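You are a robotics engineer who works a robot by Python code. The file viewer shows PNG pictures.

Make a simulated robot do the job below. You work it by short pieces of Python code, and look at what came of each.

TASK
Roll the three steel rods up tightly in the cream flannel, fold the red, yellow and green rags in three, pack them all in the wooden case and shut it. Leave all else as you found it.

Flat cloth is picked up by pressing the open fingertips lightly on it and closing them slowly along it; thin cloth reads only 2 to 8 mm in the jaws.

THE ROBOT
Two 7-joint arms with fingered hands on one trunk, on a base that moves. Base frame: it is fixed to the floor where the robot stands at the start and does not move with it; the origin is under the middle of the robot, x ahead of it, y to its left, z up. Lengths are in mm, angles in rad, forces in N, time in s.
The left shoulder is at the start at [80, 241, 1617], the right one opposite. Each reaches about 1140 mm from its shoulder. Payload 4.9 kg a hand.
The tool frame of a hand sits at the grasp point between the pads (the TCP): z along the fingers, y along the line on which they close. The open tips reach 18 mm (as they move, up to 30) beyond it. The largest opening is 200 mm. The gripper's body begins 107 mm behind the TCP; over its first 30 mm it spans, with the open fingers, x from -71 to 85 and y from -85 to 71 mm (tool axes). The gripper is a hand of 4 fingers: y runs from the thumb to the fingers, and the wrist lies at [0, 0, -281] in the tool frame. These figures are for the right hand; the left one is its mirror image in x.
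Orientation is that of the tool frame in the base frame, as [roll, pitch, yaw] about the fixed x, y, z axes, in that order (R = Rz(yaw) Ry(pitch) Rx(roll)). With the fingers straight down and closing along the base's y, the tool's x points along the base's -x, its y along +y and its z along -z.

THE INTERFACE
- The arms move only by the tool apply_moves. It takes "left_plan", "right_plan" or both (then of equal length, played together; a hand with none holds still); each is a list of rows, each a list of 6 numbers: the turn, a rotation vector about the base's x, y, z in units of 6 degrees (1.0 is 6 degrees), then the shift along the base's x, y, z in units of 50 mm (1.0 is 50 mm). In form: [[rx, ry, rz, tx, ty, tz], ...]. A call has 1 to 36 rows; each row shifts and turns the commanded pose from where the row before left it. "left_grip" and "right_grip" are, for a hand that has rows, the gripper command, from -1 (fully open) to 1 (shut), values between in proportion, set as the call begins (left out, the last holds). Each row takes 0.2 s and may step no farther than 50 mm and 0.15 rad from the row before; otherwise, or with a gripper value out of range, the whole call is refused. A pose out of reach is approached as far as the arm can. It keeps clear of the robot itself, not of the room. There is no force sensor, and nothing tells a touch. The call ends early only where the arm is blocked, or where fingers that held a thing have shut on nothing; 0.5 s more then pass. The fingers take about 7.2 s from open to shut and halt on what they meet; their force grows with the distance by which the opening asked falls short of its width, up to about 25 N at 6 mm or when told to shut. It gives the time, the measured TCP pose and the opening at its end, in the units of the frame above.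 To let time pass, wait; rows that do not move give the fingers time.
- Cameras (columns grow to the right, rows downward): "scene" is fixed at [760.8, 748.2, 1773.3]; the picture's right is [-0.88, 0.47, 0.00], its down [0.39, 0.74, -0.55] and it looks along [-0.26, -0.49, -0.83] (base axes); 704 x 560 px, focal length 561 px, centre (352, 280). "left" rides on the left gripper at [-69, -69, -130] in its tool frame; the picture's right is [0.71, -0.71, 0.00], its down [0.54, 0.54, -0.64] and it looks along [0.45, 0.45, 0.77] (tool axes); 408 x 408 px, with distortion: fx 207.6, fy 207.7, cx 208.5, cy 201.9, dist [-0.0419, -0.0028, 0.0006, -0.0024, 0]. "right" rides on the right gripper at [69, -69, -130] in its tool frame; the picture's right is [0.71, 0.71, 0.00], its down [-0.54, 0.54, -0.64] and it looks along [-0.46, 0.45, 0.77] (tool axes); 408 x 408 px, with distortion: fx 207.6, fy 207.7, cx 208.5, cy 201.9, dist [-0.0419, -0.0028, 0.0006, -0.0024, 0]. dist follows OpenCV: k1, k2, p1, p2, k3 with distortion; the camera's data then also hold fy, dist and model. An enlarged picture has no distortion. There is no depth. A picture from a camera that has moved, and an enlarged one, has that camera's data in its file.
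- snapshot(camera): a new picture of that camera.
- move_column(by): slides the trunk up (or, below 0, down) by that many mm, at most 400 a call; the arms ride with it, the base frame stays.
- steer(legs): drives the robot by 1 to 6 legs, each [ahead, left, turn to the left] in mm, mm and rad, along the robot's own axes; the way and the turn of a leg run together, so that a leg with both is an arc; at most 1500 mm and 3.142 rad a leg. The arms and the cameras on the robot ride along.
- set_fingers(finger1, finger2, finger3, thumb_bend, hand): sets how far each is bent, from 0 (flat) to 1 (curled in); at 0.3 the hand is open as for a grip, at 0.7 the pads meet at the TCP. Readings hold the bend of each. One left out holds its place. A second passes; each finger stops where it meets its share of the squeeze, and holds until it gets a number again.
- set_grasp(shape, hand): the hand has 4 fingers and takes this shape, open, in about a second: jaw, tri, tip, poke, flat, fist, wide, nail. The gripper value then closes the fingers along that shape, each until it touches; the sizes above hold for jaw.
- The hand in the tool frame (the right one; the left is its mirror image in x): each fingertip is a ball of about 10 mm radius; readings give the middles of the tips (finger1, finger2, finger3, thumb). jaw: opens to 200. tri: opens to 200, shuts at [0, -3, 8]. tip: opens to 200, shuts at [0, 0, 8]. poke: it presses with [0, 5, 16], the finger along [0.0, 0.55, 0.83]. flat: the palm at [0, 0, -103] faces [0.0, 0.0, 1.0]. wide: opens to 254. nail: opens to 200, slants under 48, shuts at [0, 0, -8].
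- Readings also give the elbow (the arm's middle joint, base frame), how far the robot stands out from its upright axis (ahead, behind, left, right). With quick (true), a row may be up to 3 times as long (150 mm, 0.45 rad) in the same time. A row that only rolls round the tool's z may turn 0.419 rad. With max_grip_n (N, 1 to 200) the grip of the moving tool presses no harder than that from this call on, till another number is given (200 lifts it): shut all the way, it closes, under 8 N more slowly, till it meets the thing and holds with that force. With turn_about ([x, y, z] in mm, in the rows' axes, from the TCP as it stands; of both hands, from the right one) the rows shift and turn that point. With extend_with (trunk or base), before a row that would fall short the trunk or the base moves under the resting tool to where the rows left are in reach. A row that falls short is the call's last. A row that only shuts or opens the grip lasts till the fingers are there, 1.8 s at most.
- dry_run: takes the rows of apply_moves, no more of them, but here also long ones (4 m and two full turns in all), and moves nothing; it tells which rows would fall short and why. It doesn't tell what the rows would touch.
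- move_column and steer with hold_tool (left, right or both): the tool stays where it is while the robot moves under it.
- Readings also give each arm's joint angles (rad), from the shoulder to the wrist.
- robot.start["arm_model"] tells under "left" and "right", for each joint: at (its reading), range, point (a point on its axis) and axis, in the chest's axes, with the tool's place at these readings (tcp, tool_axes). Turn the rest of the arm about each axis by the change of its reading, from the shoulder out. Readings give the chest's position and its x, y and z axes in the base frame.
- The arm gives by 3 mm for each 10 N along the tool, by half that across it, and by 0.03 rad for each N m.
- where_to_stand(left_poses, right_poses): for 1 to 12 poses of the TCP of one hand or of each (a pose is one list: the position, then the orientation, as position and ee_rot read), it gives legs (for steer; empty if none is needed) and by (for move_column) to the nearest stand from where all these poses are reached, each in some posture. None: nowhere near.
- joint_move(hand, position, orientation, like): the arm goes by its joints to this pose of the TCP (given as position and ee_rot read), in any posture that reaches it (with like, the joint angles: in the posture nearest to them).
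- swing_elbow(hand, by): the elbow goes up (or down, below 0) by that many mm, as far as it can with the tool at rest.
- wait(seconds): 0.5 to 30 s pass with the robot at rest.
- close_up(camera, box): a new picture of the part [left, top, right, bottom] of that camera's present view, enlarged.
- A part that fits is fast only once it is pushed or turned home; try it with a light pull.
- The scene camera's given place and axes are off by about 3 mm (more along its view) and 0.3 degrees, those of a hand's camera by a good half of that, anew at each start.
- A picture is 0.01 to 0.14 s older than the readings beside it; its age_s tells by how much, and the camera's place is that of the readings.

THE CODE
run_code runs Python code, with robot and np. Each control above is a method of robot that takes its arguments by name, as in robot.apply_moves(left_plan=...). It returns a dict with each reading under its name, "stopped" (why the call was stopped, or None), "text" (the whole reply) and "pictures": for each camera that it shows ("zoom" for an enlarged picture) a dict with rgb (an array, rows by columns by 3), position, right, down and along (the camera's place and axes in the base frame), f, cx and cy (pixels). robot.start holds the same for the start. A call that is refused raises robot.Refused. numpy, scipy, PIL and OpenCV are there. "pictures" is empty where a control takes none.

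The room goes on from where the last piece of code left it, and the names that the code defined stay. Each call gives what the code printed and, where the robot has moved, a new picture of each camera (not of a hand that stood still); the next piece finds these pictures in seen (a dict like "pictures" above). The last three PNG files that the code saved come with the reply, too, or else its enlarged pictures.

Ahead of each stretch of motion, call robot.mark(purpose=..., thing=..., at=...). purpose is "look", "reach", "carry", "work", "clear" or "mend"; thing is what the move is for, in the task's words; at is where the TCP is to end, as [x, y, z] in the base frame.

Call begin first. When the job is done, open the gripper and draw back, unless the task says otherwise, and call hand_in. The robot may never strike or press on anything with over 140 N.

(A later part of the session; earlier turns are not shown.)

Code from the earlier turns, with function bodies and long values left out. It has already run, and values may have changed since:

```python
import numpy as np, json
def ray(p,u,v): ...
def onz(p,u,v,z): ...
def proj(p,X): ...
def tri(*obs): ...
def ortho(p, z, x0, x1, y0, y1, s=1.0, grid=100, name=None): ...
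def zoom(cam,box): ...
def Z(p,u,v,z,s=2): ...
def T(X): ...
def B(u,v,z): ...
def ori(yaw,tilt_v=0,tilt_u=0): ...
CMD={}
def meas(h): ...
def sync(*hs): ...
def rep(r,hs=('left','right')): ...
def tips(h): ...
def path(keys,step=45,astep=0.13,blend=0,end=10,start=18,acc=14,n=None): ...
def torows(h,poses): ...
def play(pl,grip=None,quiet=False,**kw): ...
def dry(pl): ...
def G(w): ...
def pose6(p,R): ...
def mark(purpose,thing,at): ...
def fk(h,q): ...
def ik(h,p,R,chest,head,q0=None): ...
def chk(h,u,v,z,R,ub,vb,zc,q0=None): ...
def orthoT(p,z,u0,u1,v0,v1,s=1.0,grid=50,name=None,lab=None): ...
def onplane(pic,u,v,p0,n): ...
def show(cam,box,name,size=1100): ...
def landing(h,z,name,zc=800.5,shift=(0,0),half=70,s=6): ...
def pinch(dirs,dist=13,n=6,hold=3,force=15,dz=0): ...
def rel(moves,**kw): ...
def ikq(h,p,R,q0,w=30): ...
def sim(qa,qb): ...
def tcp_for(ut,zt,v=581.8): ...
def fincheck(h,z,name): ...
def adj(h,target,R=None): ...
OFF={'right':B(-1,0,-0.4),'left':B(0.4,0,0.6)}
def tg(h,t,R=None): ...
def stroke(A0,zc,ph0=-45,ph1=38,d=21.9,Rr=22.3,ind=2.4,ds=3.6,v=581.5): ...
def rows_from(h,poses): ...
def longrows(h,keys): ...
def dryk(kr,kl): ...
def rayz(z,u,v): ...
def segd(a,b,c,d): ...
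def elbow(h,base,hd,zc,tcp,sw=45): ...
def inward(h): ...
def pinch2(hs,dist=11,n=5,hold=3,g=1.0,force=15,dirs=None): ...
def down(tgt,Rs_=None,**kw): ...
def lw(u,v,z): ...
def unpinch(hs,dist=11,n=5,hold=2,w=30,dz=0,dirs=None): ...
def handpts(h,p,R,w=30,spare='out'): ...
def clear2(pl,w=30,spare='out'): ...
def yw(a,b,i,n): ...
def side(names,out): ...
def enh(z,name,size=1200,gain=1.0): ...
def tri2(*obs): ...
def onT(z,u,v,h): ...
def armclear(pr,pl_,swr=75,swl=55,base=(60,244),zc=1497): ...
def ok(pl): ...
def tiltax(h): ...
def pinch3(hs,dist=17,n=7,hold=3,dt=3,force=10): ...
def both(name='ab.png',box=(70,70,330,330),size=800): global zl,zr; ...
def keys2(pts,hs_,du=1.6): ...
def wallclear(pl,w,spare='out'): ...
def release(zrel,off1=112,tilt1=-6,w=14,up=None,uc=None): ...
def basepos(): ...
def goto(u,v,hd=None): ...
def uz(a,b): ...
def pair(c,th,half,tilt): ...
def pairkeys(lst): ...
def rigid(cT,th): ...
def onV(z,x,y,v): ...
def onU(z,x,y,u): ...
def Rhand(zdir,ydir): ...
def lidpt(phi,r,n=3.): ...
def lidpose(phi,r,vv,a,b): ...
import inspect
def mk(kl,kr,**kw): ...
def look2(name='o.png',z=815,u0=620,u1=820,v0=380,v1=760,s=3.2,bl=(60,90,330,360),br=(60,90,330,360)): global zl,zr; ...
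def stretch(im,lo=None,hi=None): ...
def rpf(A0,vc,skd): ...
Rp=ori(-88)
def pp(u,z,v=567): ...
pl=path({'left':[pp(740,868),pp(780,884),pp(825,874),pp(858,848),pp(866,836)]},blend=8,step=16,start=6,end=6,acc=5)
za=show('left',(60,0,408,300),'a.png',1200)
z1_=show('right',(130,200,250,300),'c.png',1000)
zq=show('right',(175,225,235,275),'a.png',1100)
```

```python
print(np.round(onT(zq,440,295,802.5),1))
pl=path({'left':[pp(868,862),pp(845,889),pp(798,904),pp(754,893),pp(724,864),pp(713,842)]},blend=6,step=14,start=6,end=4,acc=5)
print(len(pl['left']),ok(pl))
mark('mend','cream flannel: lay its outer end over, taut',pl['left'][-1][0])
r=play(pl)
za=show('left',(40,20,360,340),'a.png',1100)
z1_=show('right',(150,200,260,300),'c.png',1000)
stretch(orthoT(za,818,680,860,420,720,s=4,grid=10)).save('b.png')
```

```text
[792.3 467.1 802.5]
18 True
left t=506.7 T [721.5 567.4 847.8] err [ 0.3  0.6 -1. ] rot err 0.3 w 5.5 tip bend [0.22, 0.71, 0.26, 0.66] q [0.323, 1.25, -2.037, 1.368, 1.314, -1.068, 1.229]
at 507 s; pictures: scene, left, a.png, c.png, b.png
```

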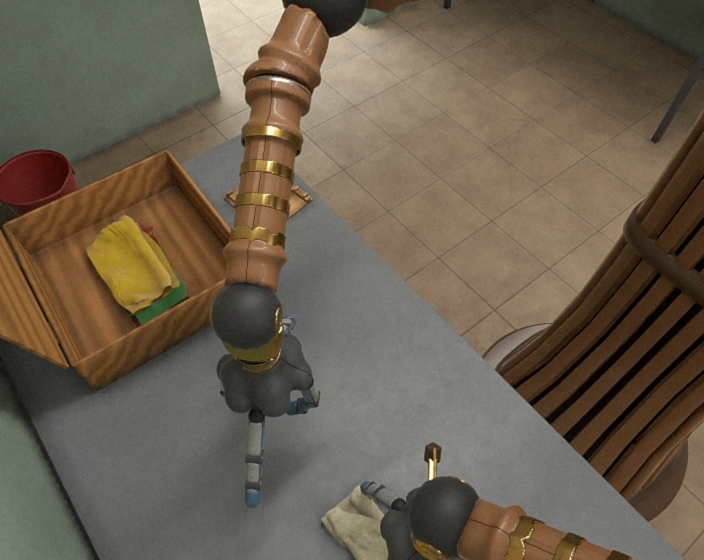

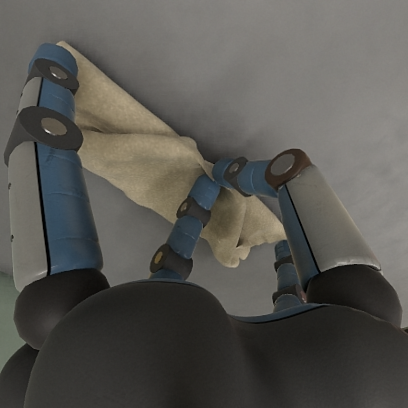

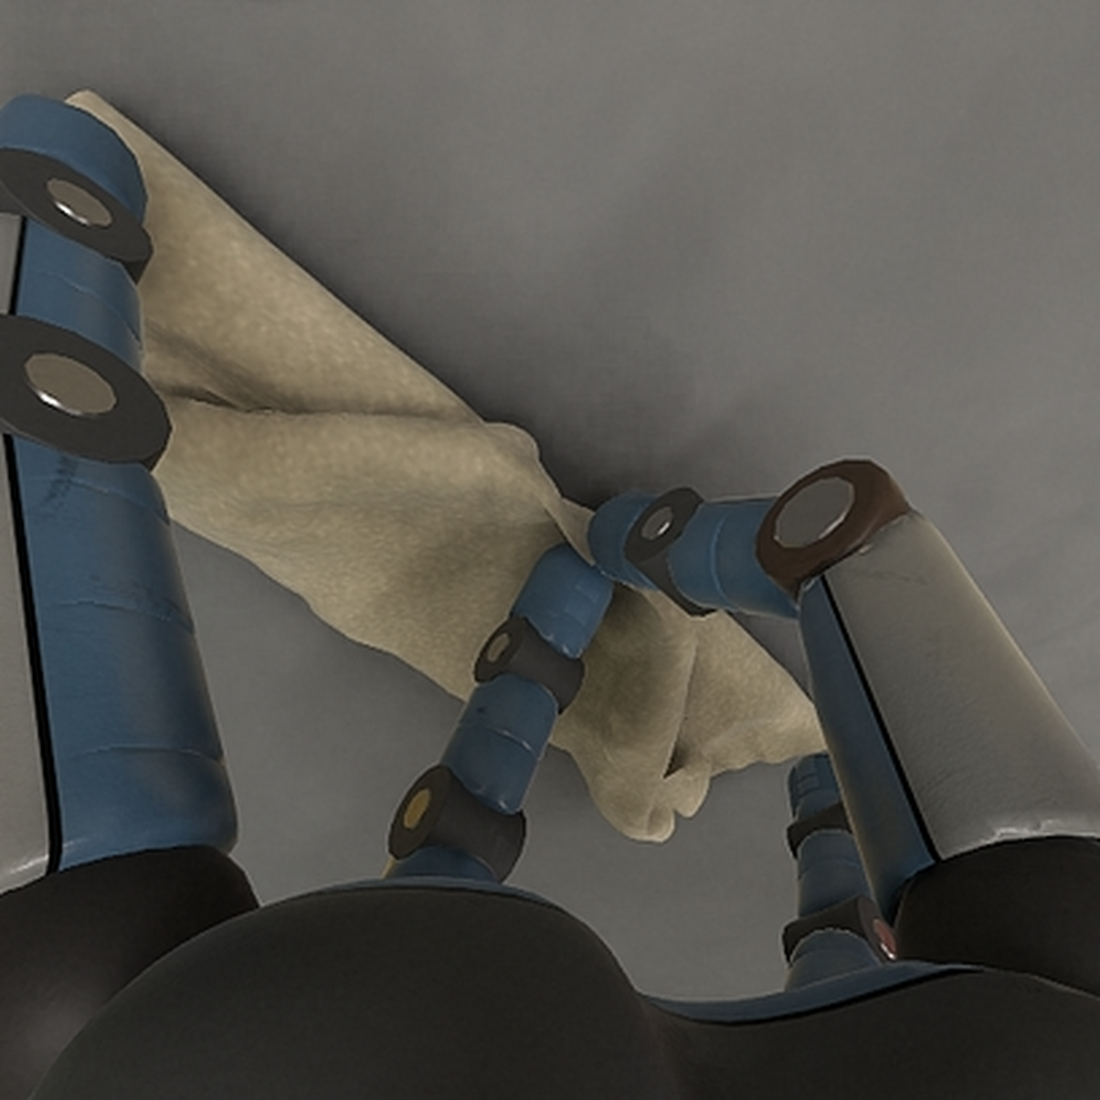

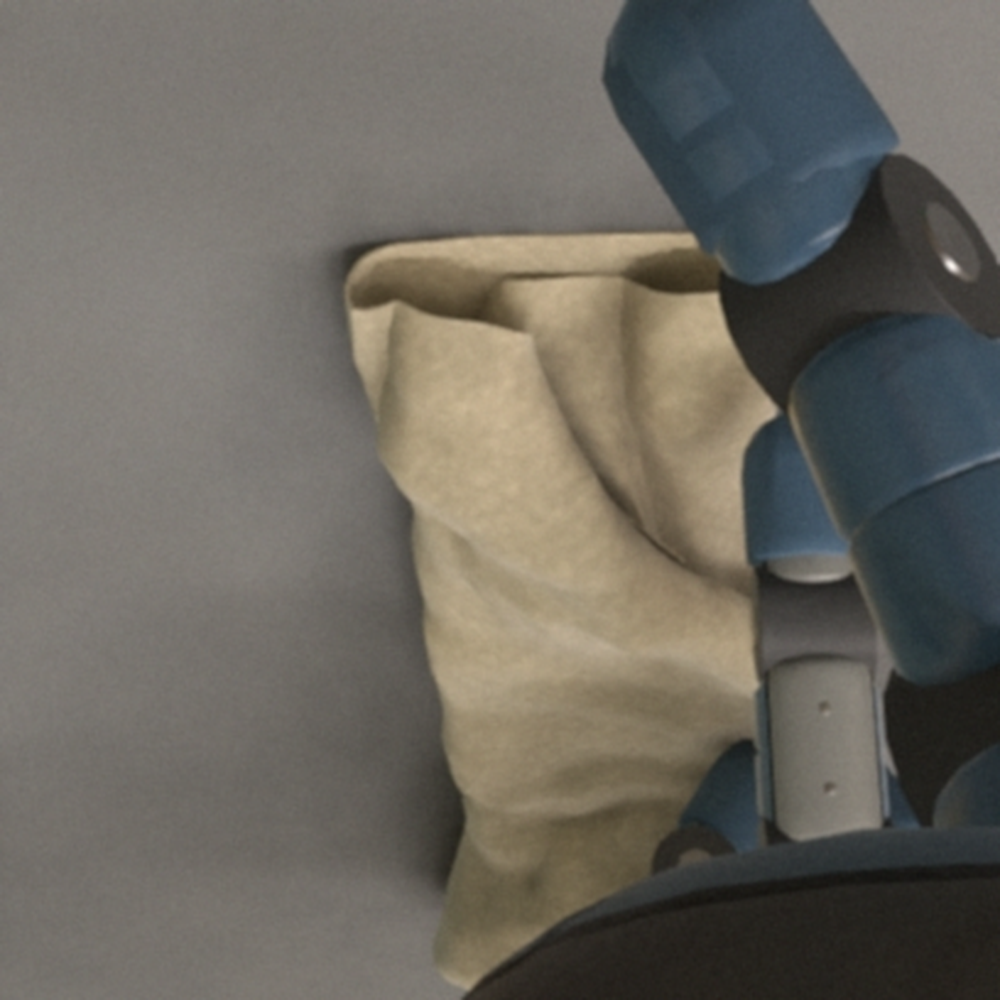

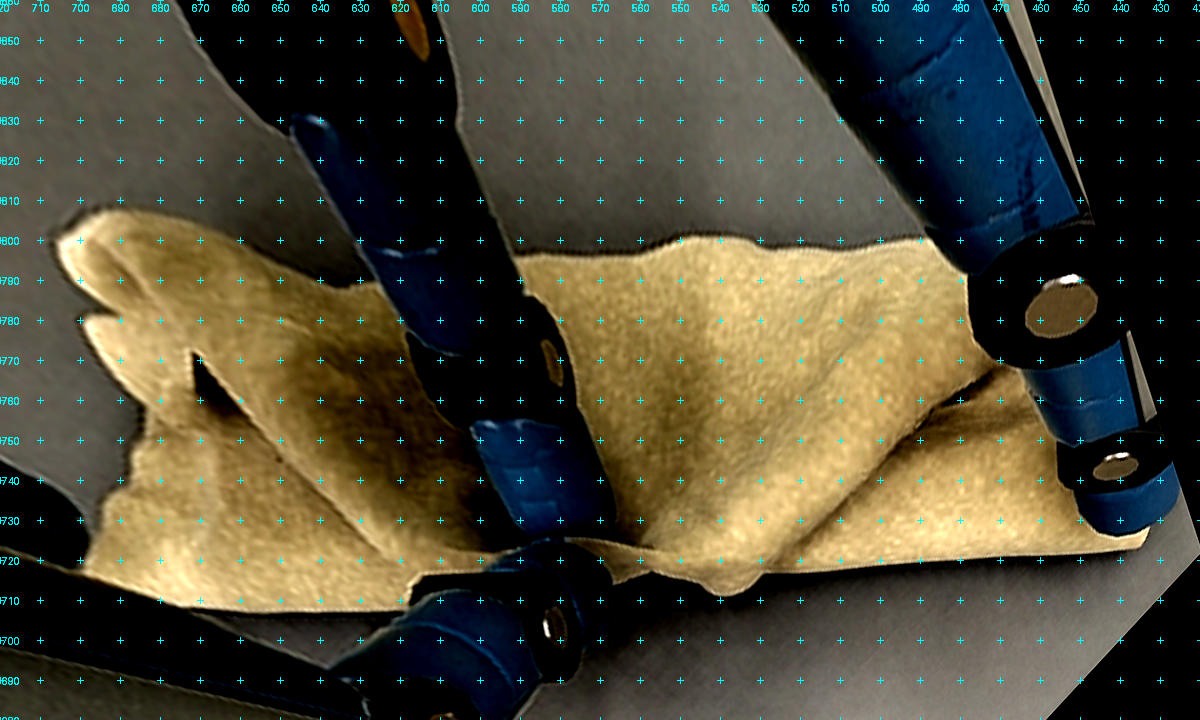

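```python
pl=path({'left':[pp(728,862),pp(756,882),pp(795,890),pp(835,876),pp(862,846),pp(870,822)]},blend=6,step=16,start=6,end=5,acc=5)
print(len(pl['left']),ok(pl))
mark('mend','cream flannel: open its outer end',pl['left'][-1][0])
r=play(pl)
za=show('left',(60,0,408,300),'a.png',1200)
z1_=show('right',(130,200,250,300),'c.png',1000)
stretch(orthoT(z1_,822,690,890,400,720,s=4,grid=10)).save('b.png')
```

```text
16 True
left t=510.5 T [882.5 567.  825.5] err [ 4.4  0.3 -3.3] rot err 0.2 w 5.5 tip bend [0.22, 0.71, 0.26, 0.66] q [-0.133, 1.124, -1.747, 0.293, 1.6, -1.093, 0.499]
at 511 s; pictures: scene, left, a.png, c.png, b.png
```

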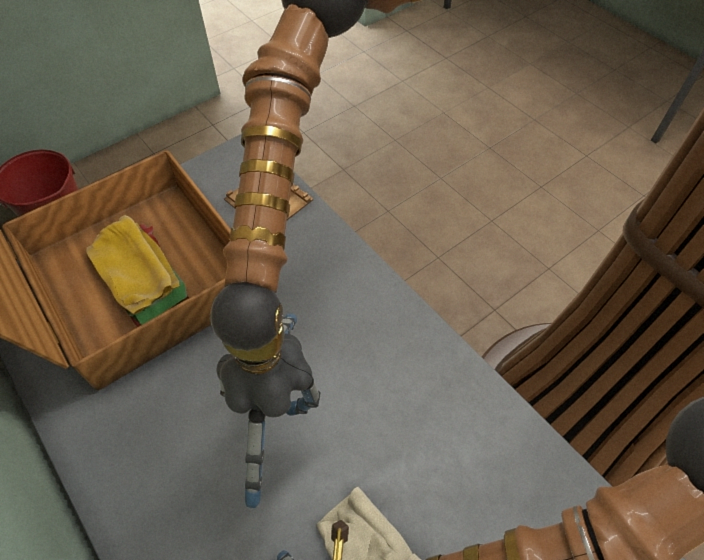

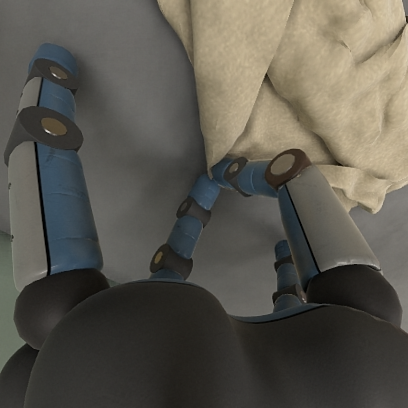

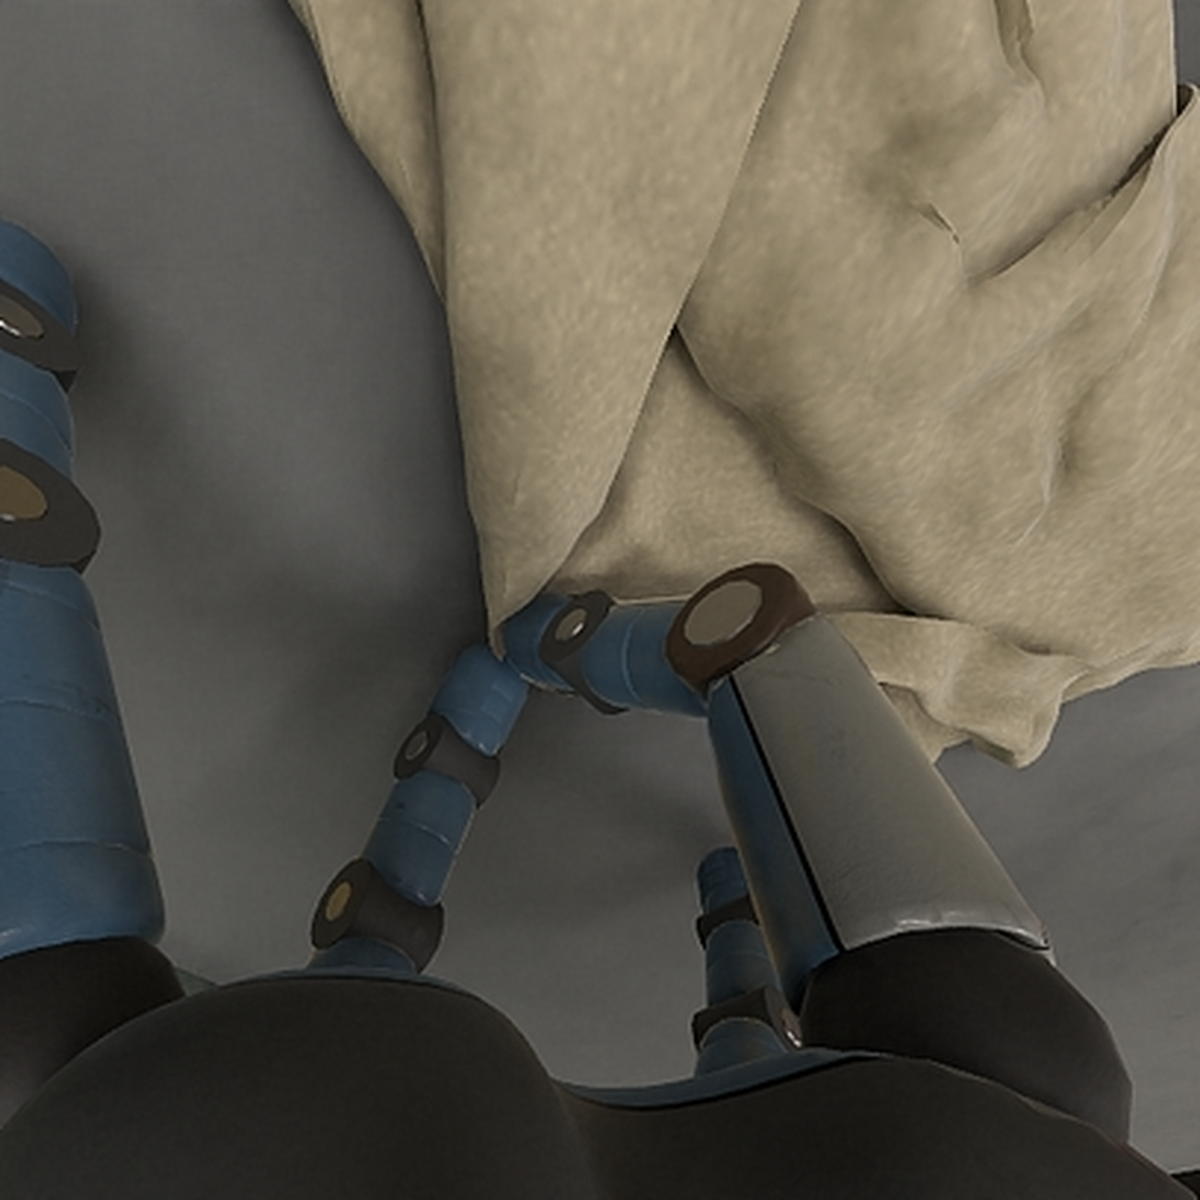

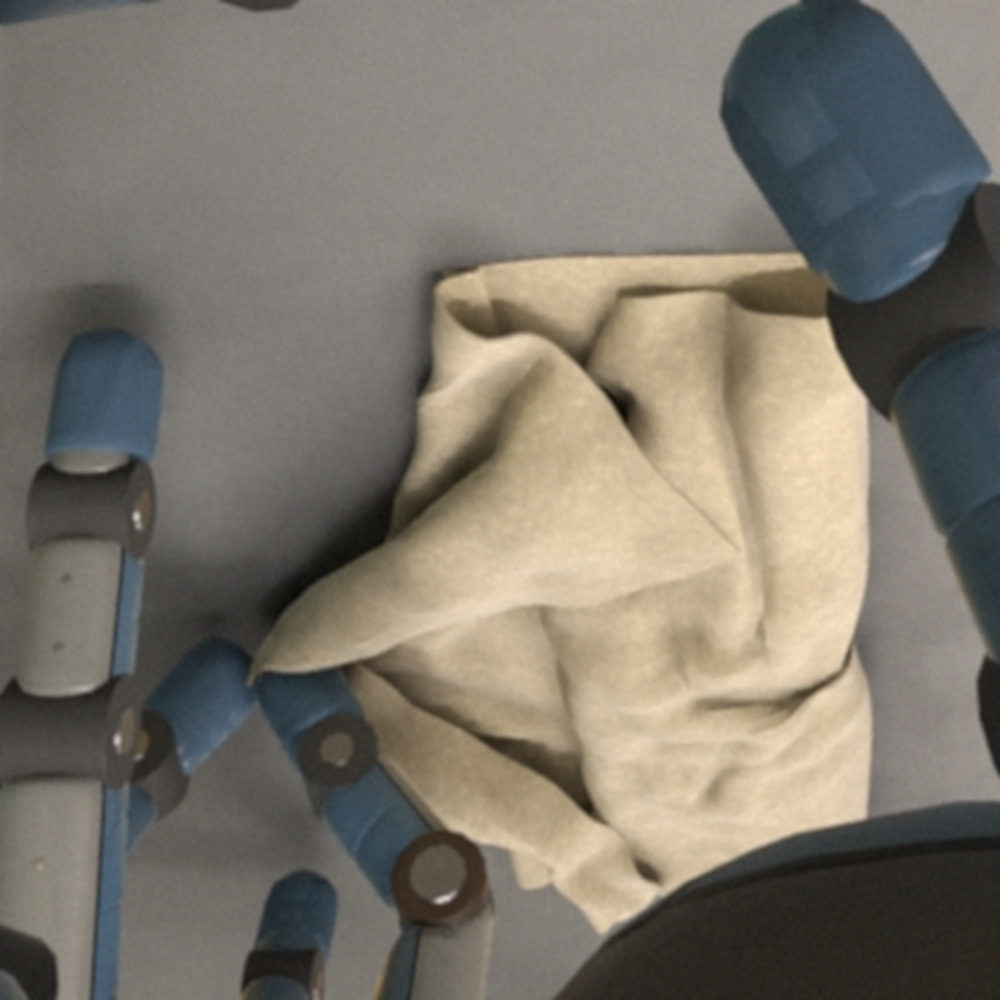

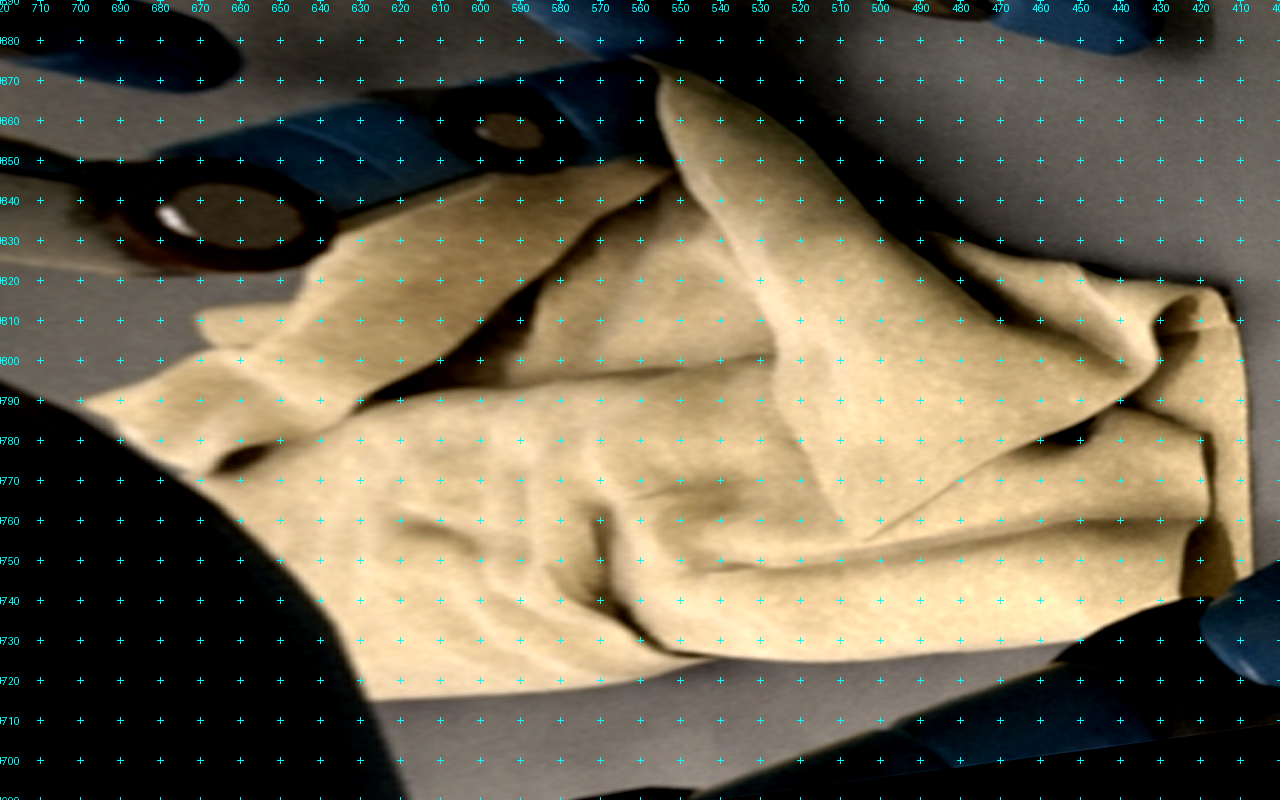

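```python
mark('clear','cream flannel',B(872,567,850))
p,R=CMD['left']
rows=[(p+B(-1*(i+1),0,z),R) for i,z in enumerate((0,1,3,6,11,18))]
r=play({'left':rows},grip={'left':G(32)},quiet=True)
pl=path({'left':[tg('left',(862,575,885),ori(-92)),tg('left',(830,640,905),ori(-135)),tg('left',(790,690,895),ori(-178))],
         'right':[tg('right',(775,280,925),ori(42)),tg('right',(772,345,915),ori(22)),tg('right',(770,450,895),ori(2))]},blend=10,step=25,start=12,end=8)
print(len(pl['left']),ok(pl),clear2(pl,32))
if min(clear2(pl,32))>=12:
    mark('mend','cream flannel: the corners of its outer end',pl['left'][-1][0])
    r=play(pl)
    both('ab.png',box=(60,40,360,340));look2(u0=690,u1=900,z=820,bl=(60,40,360,340),br=(60,40,360,340))
```

```text
15 True [59, 49, 61, 84, 110, 107, 110, 118, 126, 136, 144, 127, 110, 97, 93]
left t=517.2 T [789.8 690.4 893.8] err [ 0.   0.7 -1. ] rot err 0.2 w 31.9 tip bend [0.0, 0.64, 0.0, 0.64] q [0.492, 1.342, -2.032, 1.342, 1.424, -1.073, -0.586]
right t=517.2 T [770.8 450.6 895.8] err [0.2 1.1 0.4] rot err 0.3 w 29.4 tip bend [0.0, 0.64, 0.0, 0.64] q [0.466, 1.25, -1.911, 1.37, 1.302, -1.19, -0.597]
at 517 s; pictures: scene, right, left, ab.png, o.png
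```

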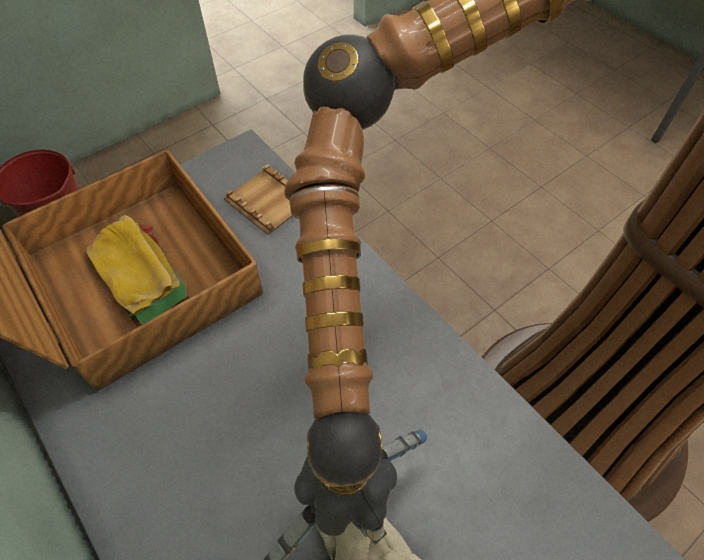

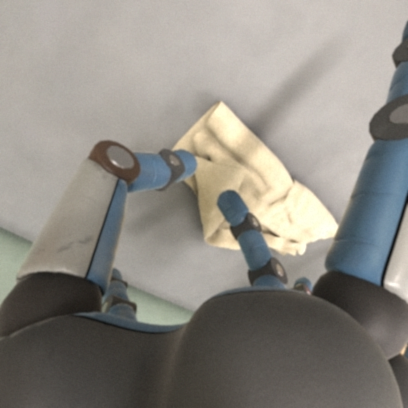

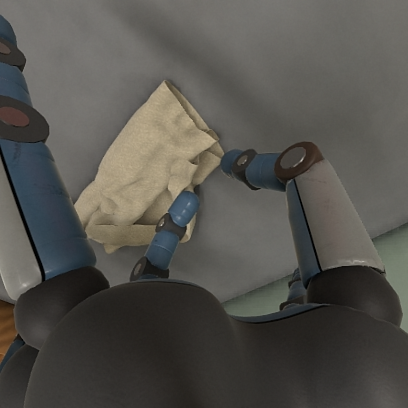

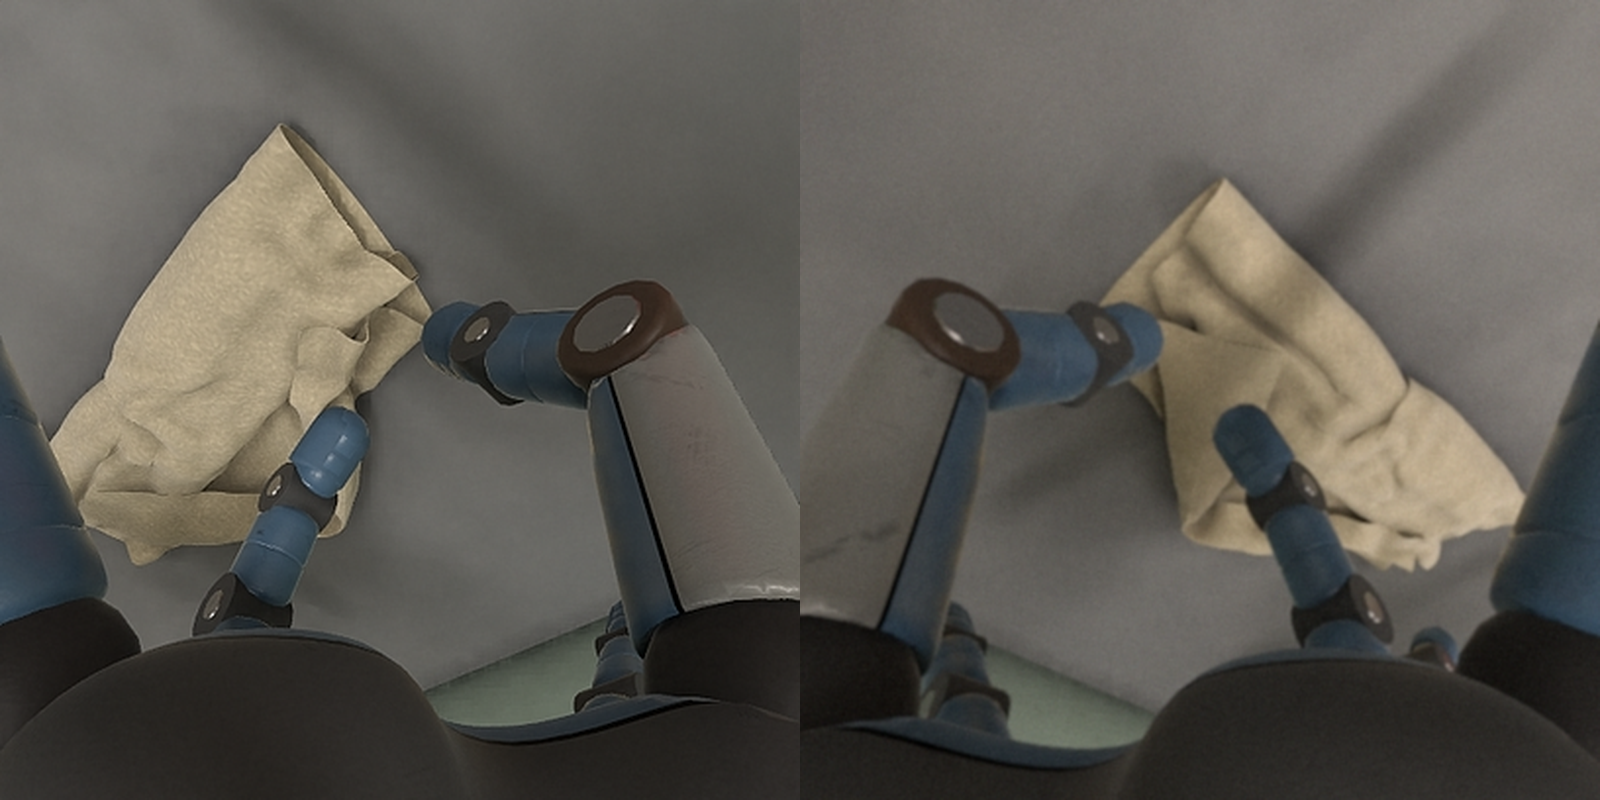

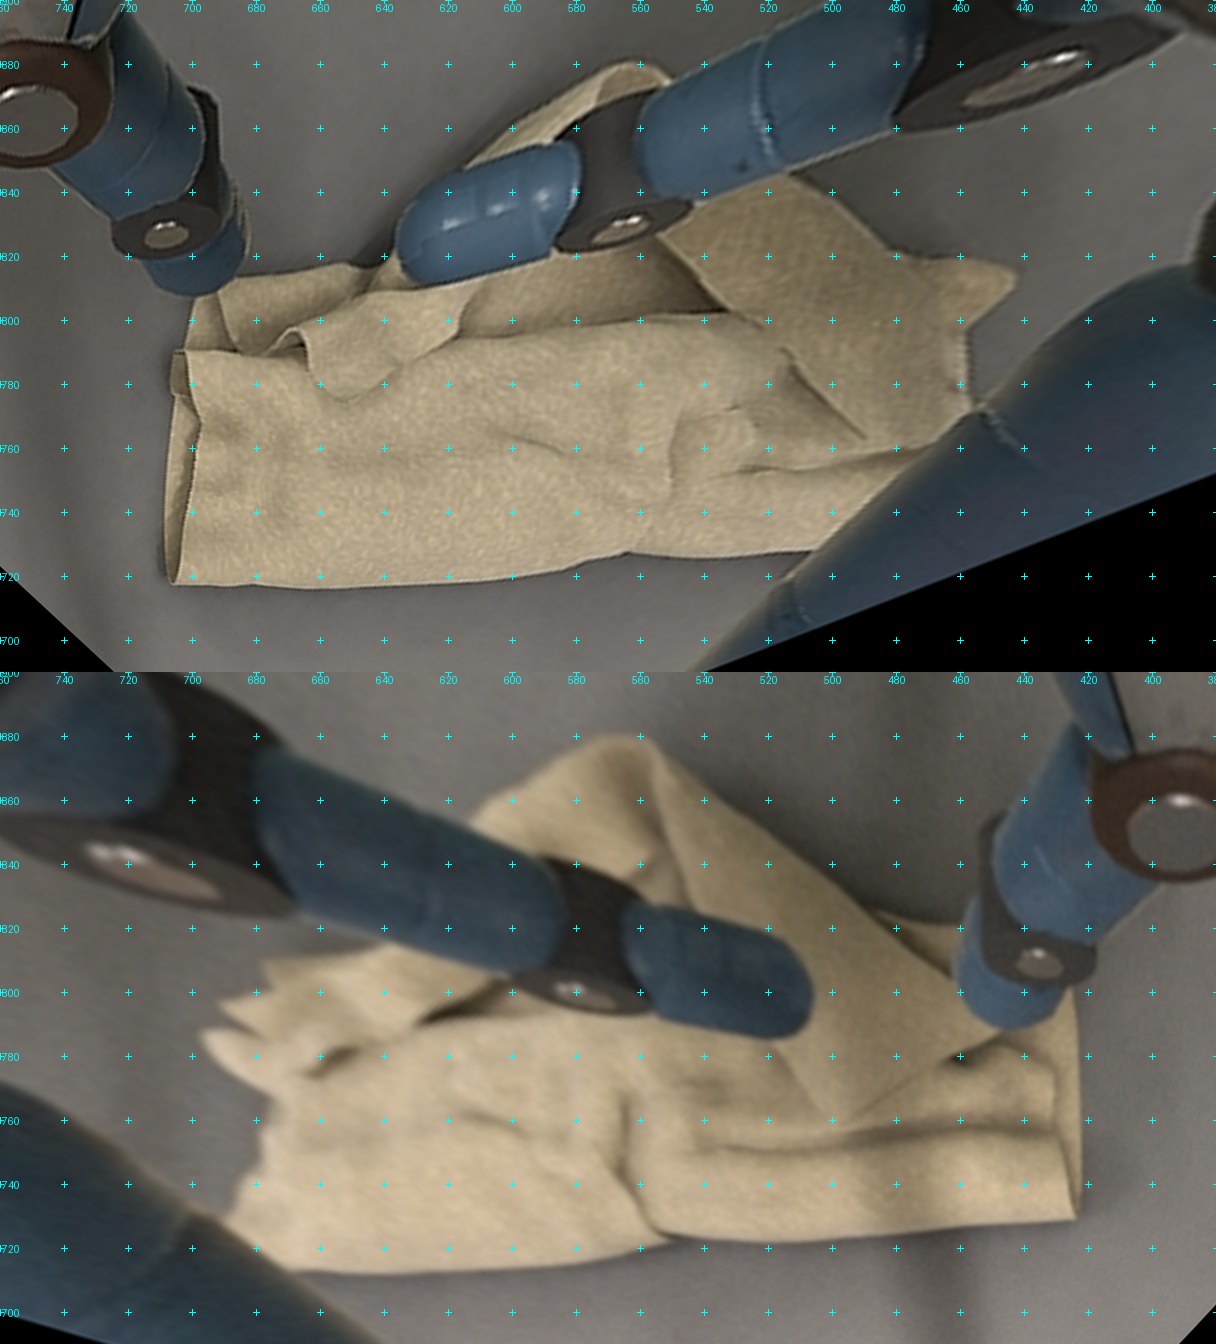

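```python
za=show('left',(150,115,235,215),'a.png',1200)
zb=show('right',(165,125,255,215),'b.png',1100)
zc=show('left',(70,185,170,260),'c.png',1100)
```

```text
at 517 s; pictures: a.png, b.png, c.png
```

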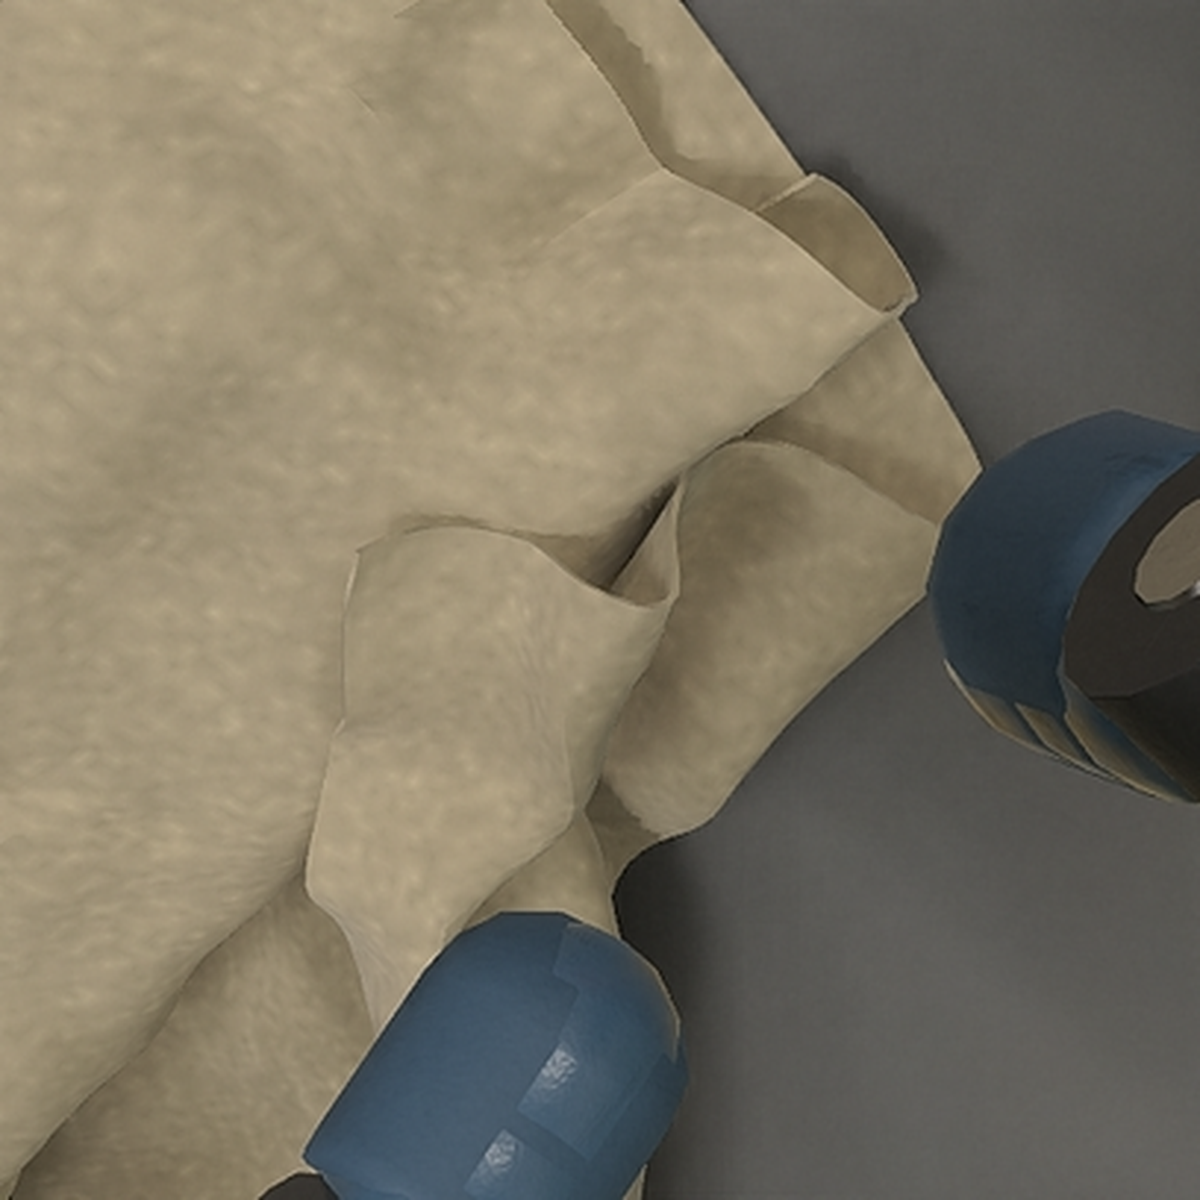

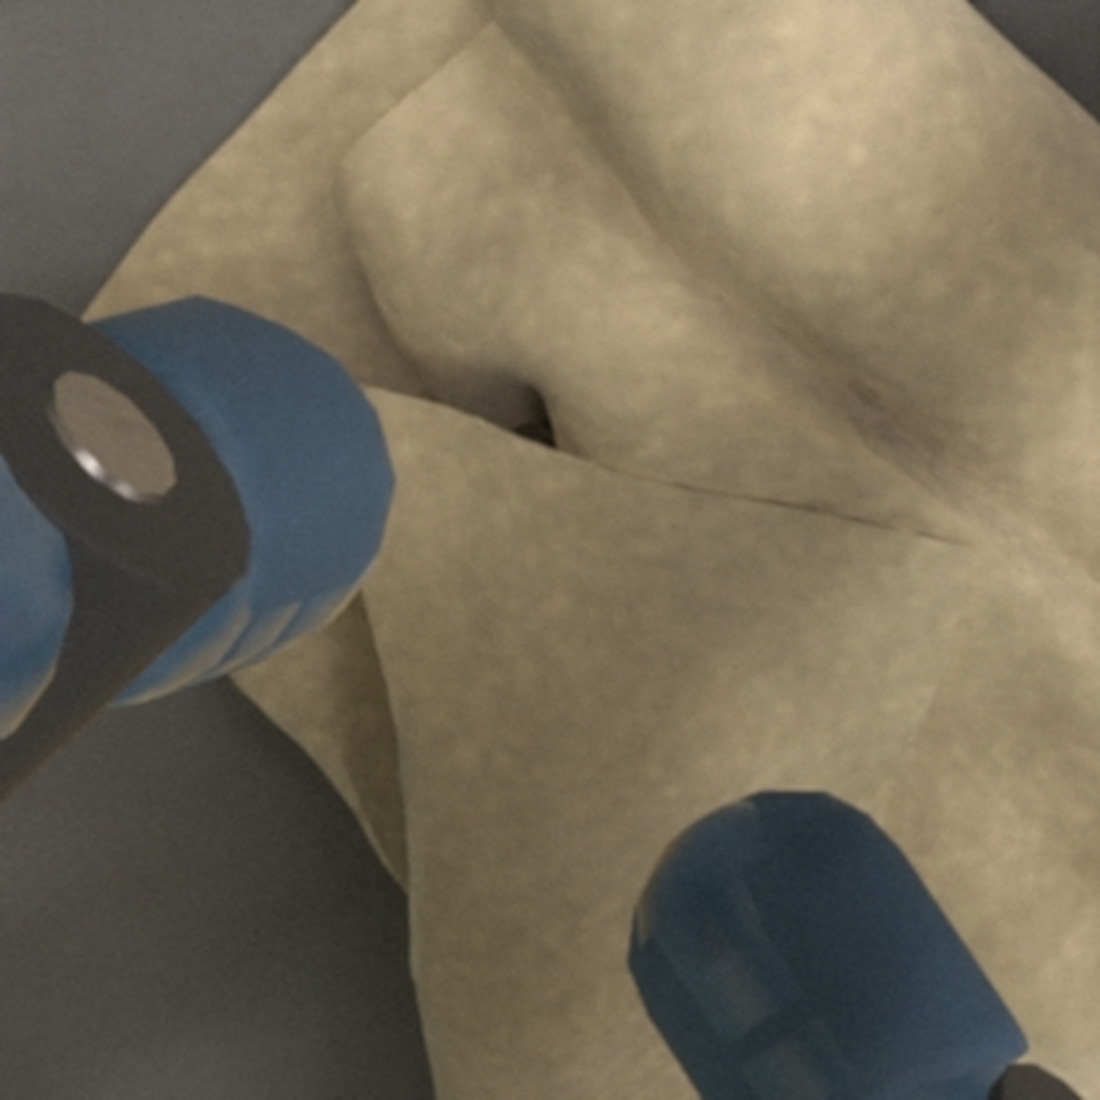

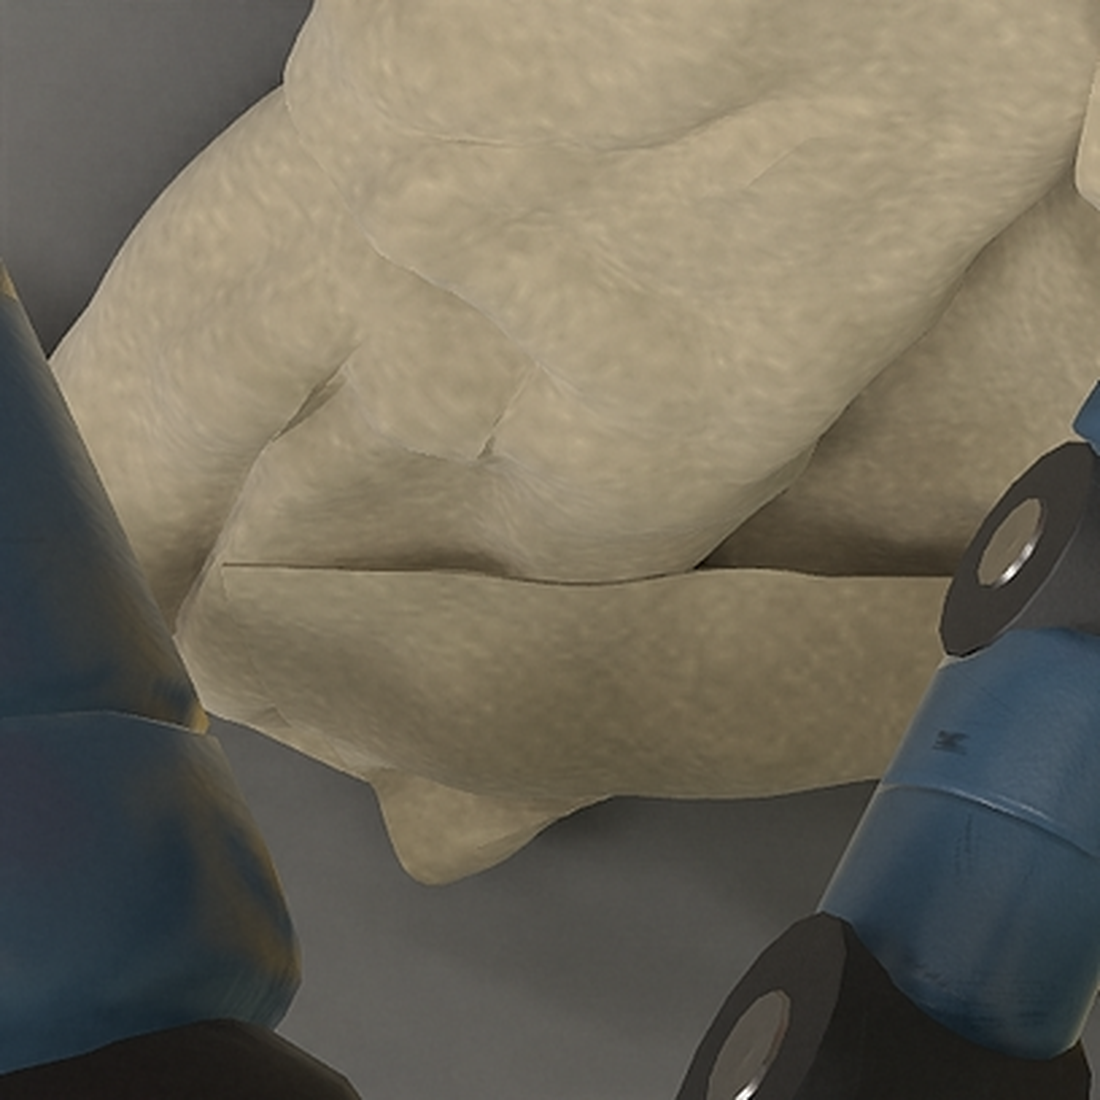

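```python
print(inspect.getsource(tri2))
print(tri2(zb,970,545,zc,225,565))
zd=show('right',(245,215,335,275),'a.png',1100)
for nm,px in dict(corner=(358,552),ridge=(672,600),ridge2=(572,810),e2=(308,888),z=(682,482)).items():
    print(nm,[np.round(onT(za,*px,h)[:2],1) for h in (815,825,835)])
for nm,px in dict(corner=(970,545),side=(365,385),fold=(410,900)).items():
    print(nm,[np.round(onT(zb,*px,h)[:2],1) for h in (815,825,835)])
Rr_=ori(3.7)
pl=path({'right':[tg('right',(786,478,872),Rr_),tg('right',(790.5,488,850),Rr_),tg('right',(790.5,488,839.6),Rr_),tg('right',(789.6,502,839.6),Rr_)]},step=16)
print(clear2(pl,30))
```

```text
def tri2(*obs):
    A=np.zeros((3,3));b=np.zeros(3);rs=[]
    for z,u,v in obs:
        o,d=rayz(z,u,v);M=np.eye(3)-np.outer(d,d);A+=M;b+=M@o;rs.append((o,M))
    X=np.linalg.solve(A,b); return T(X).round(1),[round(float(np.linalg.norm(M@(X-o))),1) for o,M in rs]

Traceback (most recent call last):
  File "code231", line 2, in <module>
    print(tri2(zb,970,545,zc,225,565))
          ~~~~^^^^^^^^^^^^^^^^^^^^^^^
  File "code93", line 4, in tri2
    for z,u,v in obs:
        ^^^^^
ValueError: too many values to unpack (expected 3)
at 517 s; pictures: none, as the robot has not moved
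```

```python
print(tri2((zb,970,545),(zc,225,565)))
zd=show('right',(245,215,335,275),'a.png',1100)
for nm,px in dict(corner=(358,552),ridge=(672,600),ridge2=(572,810),e2=(308,888),z=(682,482)).items():
    print(nm,[np.round(onT(za,*px,h)[:2],1) for h in (815,825,835)])
for nm,px in dict(corner=(970,545),side=(365,385),fold=(410,900)).items():
    print(nm,[np.round(onT(zb,*px,h)[:2],1) for h in (815,825,835)])
Rr_=ori(3.7)
pl=path({'right':[tg('right',(786,478,872),Rr_),tg('right',(790.5,488,850),Rr_),tg('right',(790.5,488,839.6),Rr_),tg('right',(789.6,502,839.6),Rr_)]},step=16)
print(clear2(pl,30))
```

```text
(array([757.5, 494.8, 825.6]), [1.1, 1.1])
corner [array([775.3, 648.4]), array([772.5, 653.6]), array([769.8, 658.8])]
ridge [array([799.2, 666.6]), array([795.3, 670.9]), array([791.4, 675.2])]
ridge2 [array([809.7, 641.9]), array([805.3, 647.4]), array([800.9, 652.9])]
e2 [array([797.7, 614.3]), array([793.9, 621.1]), array([790.1, 628. ])]
z [array([790.9, 676. ]), array([787.5, 679.9]), array([784. , 683.8])]
corner [array([759.1, 500.8]), array([756.5, 495. ]), array([753.9, 489.3])]
side [array([789.8, 448.7]), array([785.7, 445.4]), array([781.7, 442.1])]
fold [array([830., 495.]), array([824. , 489.5]), array([818.1, 484.1])]
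[83, 72, 65, 60, 55, 46]
at 517 s; pictures: a.png
```

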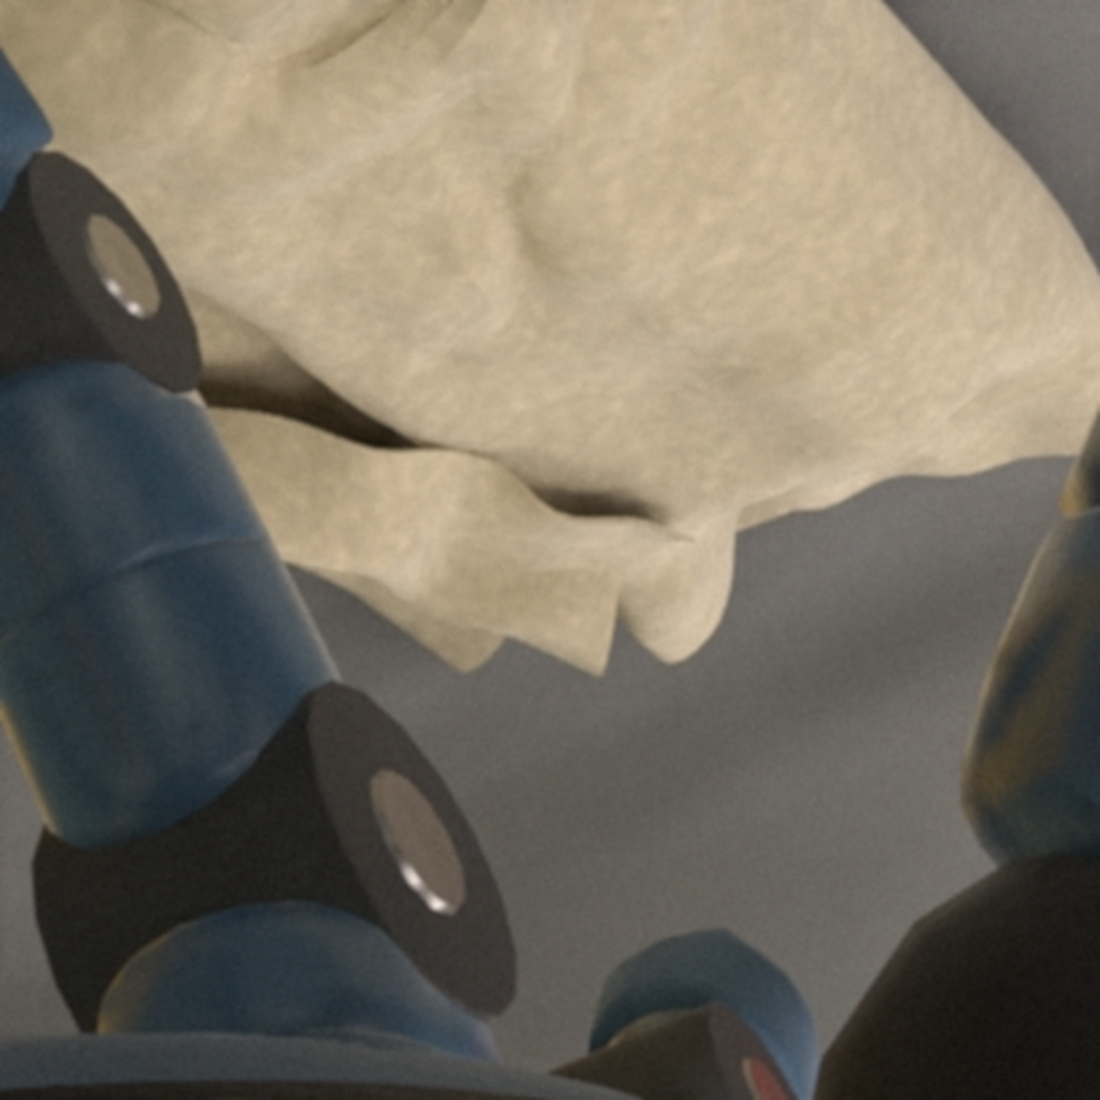

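```python
print(tri2((za,672,600),(zd,603,677)),tri2((za,358,552),(zd,693,540)),tri2((za,572,810),(zd,425,597)))
OFF['right']=np.array([-0.1,0.8,0.1])
pl=path({'right':[tg('right',(785,478,868),Rr_),tg('right',(789.5,486,852),Rr_),tg('right',(789.5,486,839.2),Rr_)]},step=16,start=10,end=3,acc=5,blend=3)
mark('mend','cream flannel: right corner of its outer end',pl['right'][-1][0])
r=play(pl)
print(np.round(tips('right'),1))
zb=show('right',(130,100,300,270),'b.png',1000)
```

```text
(array([791.6, 674.1, 832. ]), [0.9, 0.9]) (array([769.8, 656.9, 831. ]), [1.1, 1.1]) (array([802.7, 649. , 827.4]), [1.4, 1.4])
right t=518.9 T [789.7 487.  840.9] err [0.3 1.8 1.8] rot err 0.1 w 29.8 tip bend [0.0, 0.65, 0.0, 0.64] q [0.326, 1.173, -1.899, 1.143, 1.311, -1.121, -0.696]
[[644.  477.3 854. ]
 [788.4 510.7 834. ]
 [935.8 496.8 853.6]
 [791.2 461.7 832.7]]
at 519 s; pictures: scene, right, b.png
```

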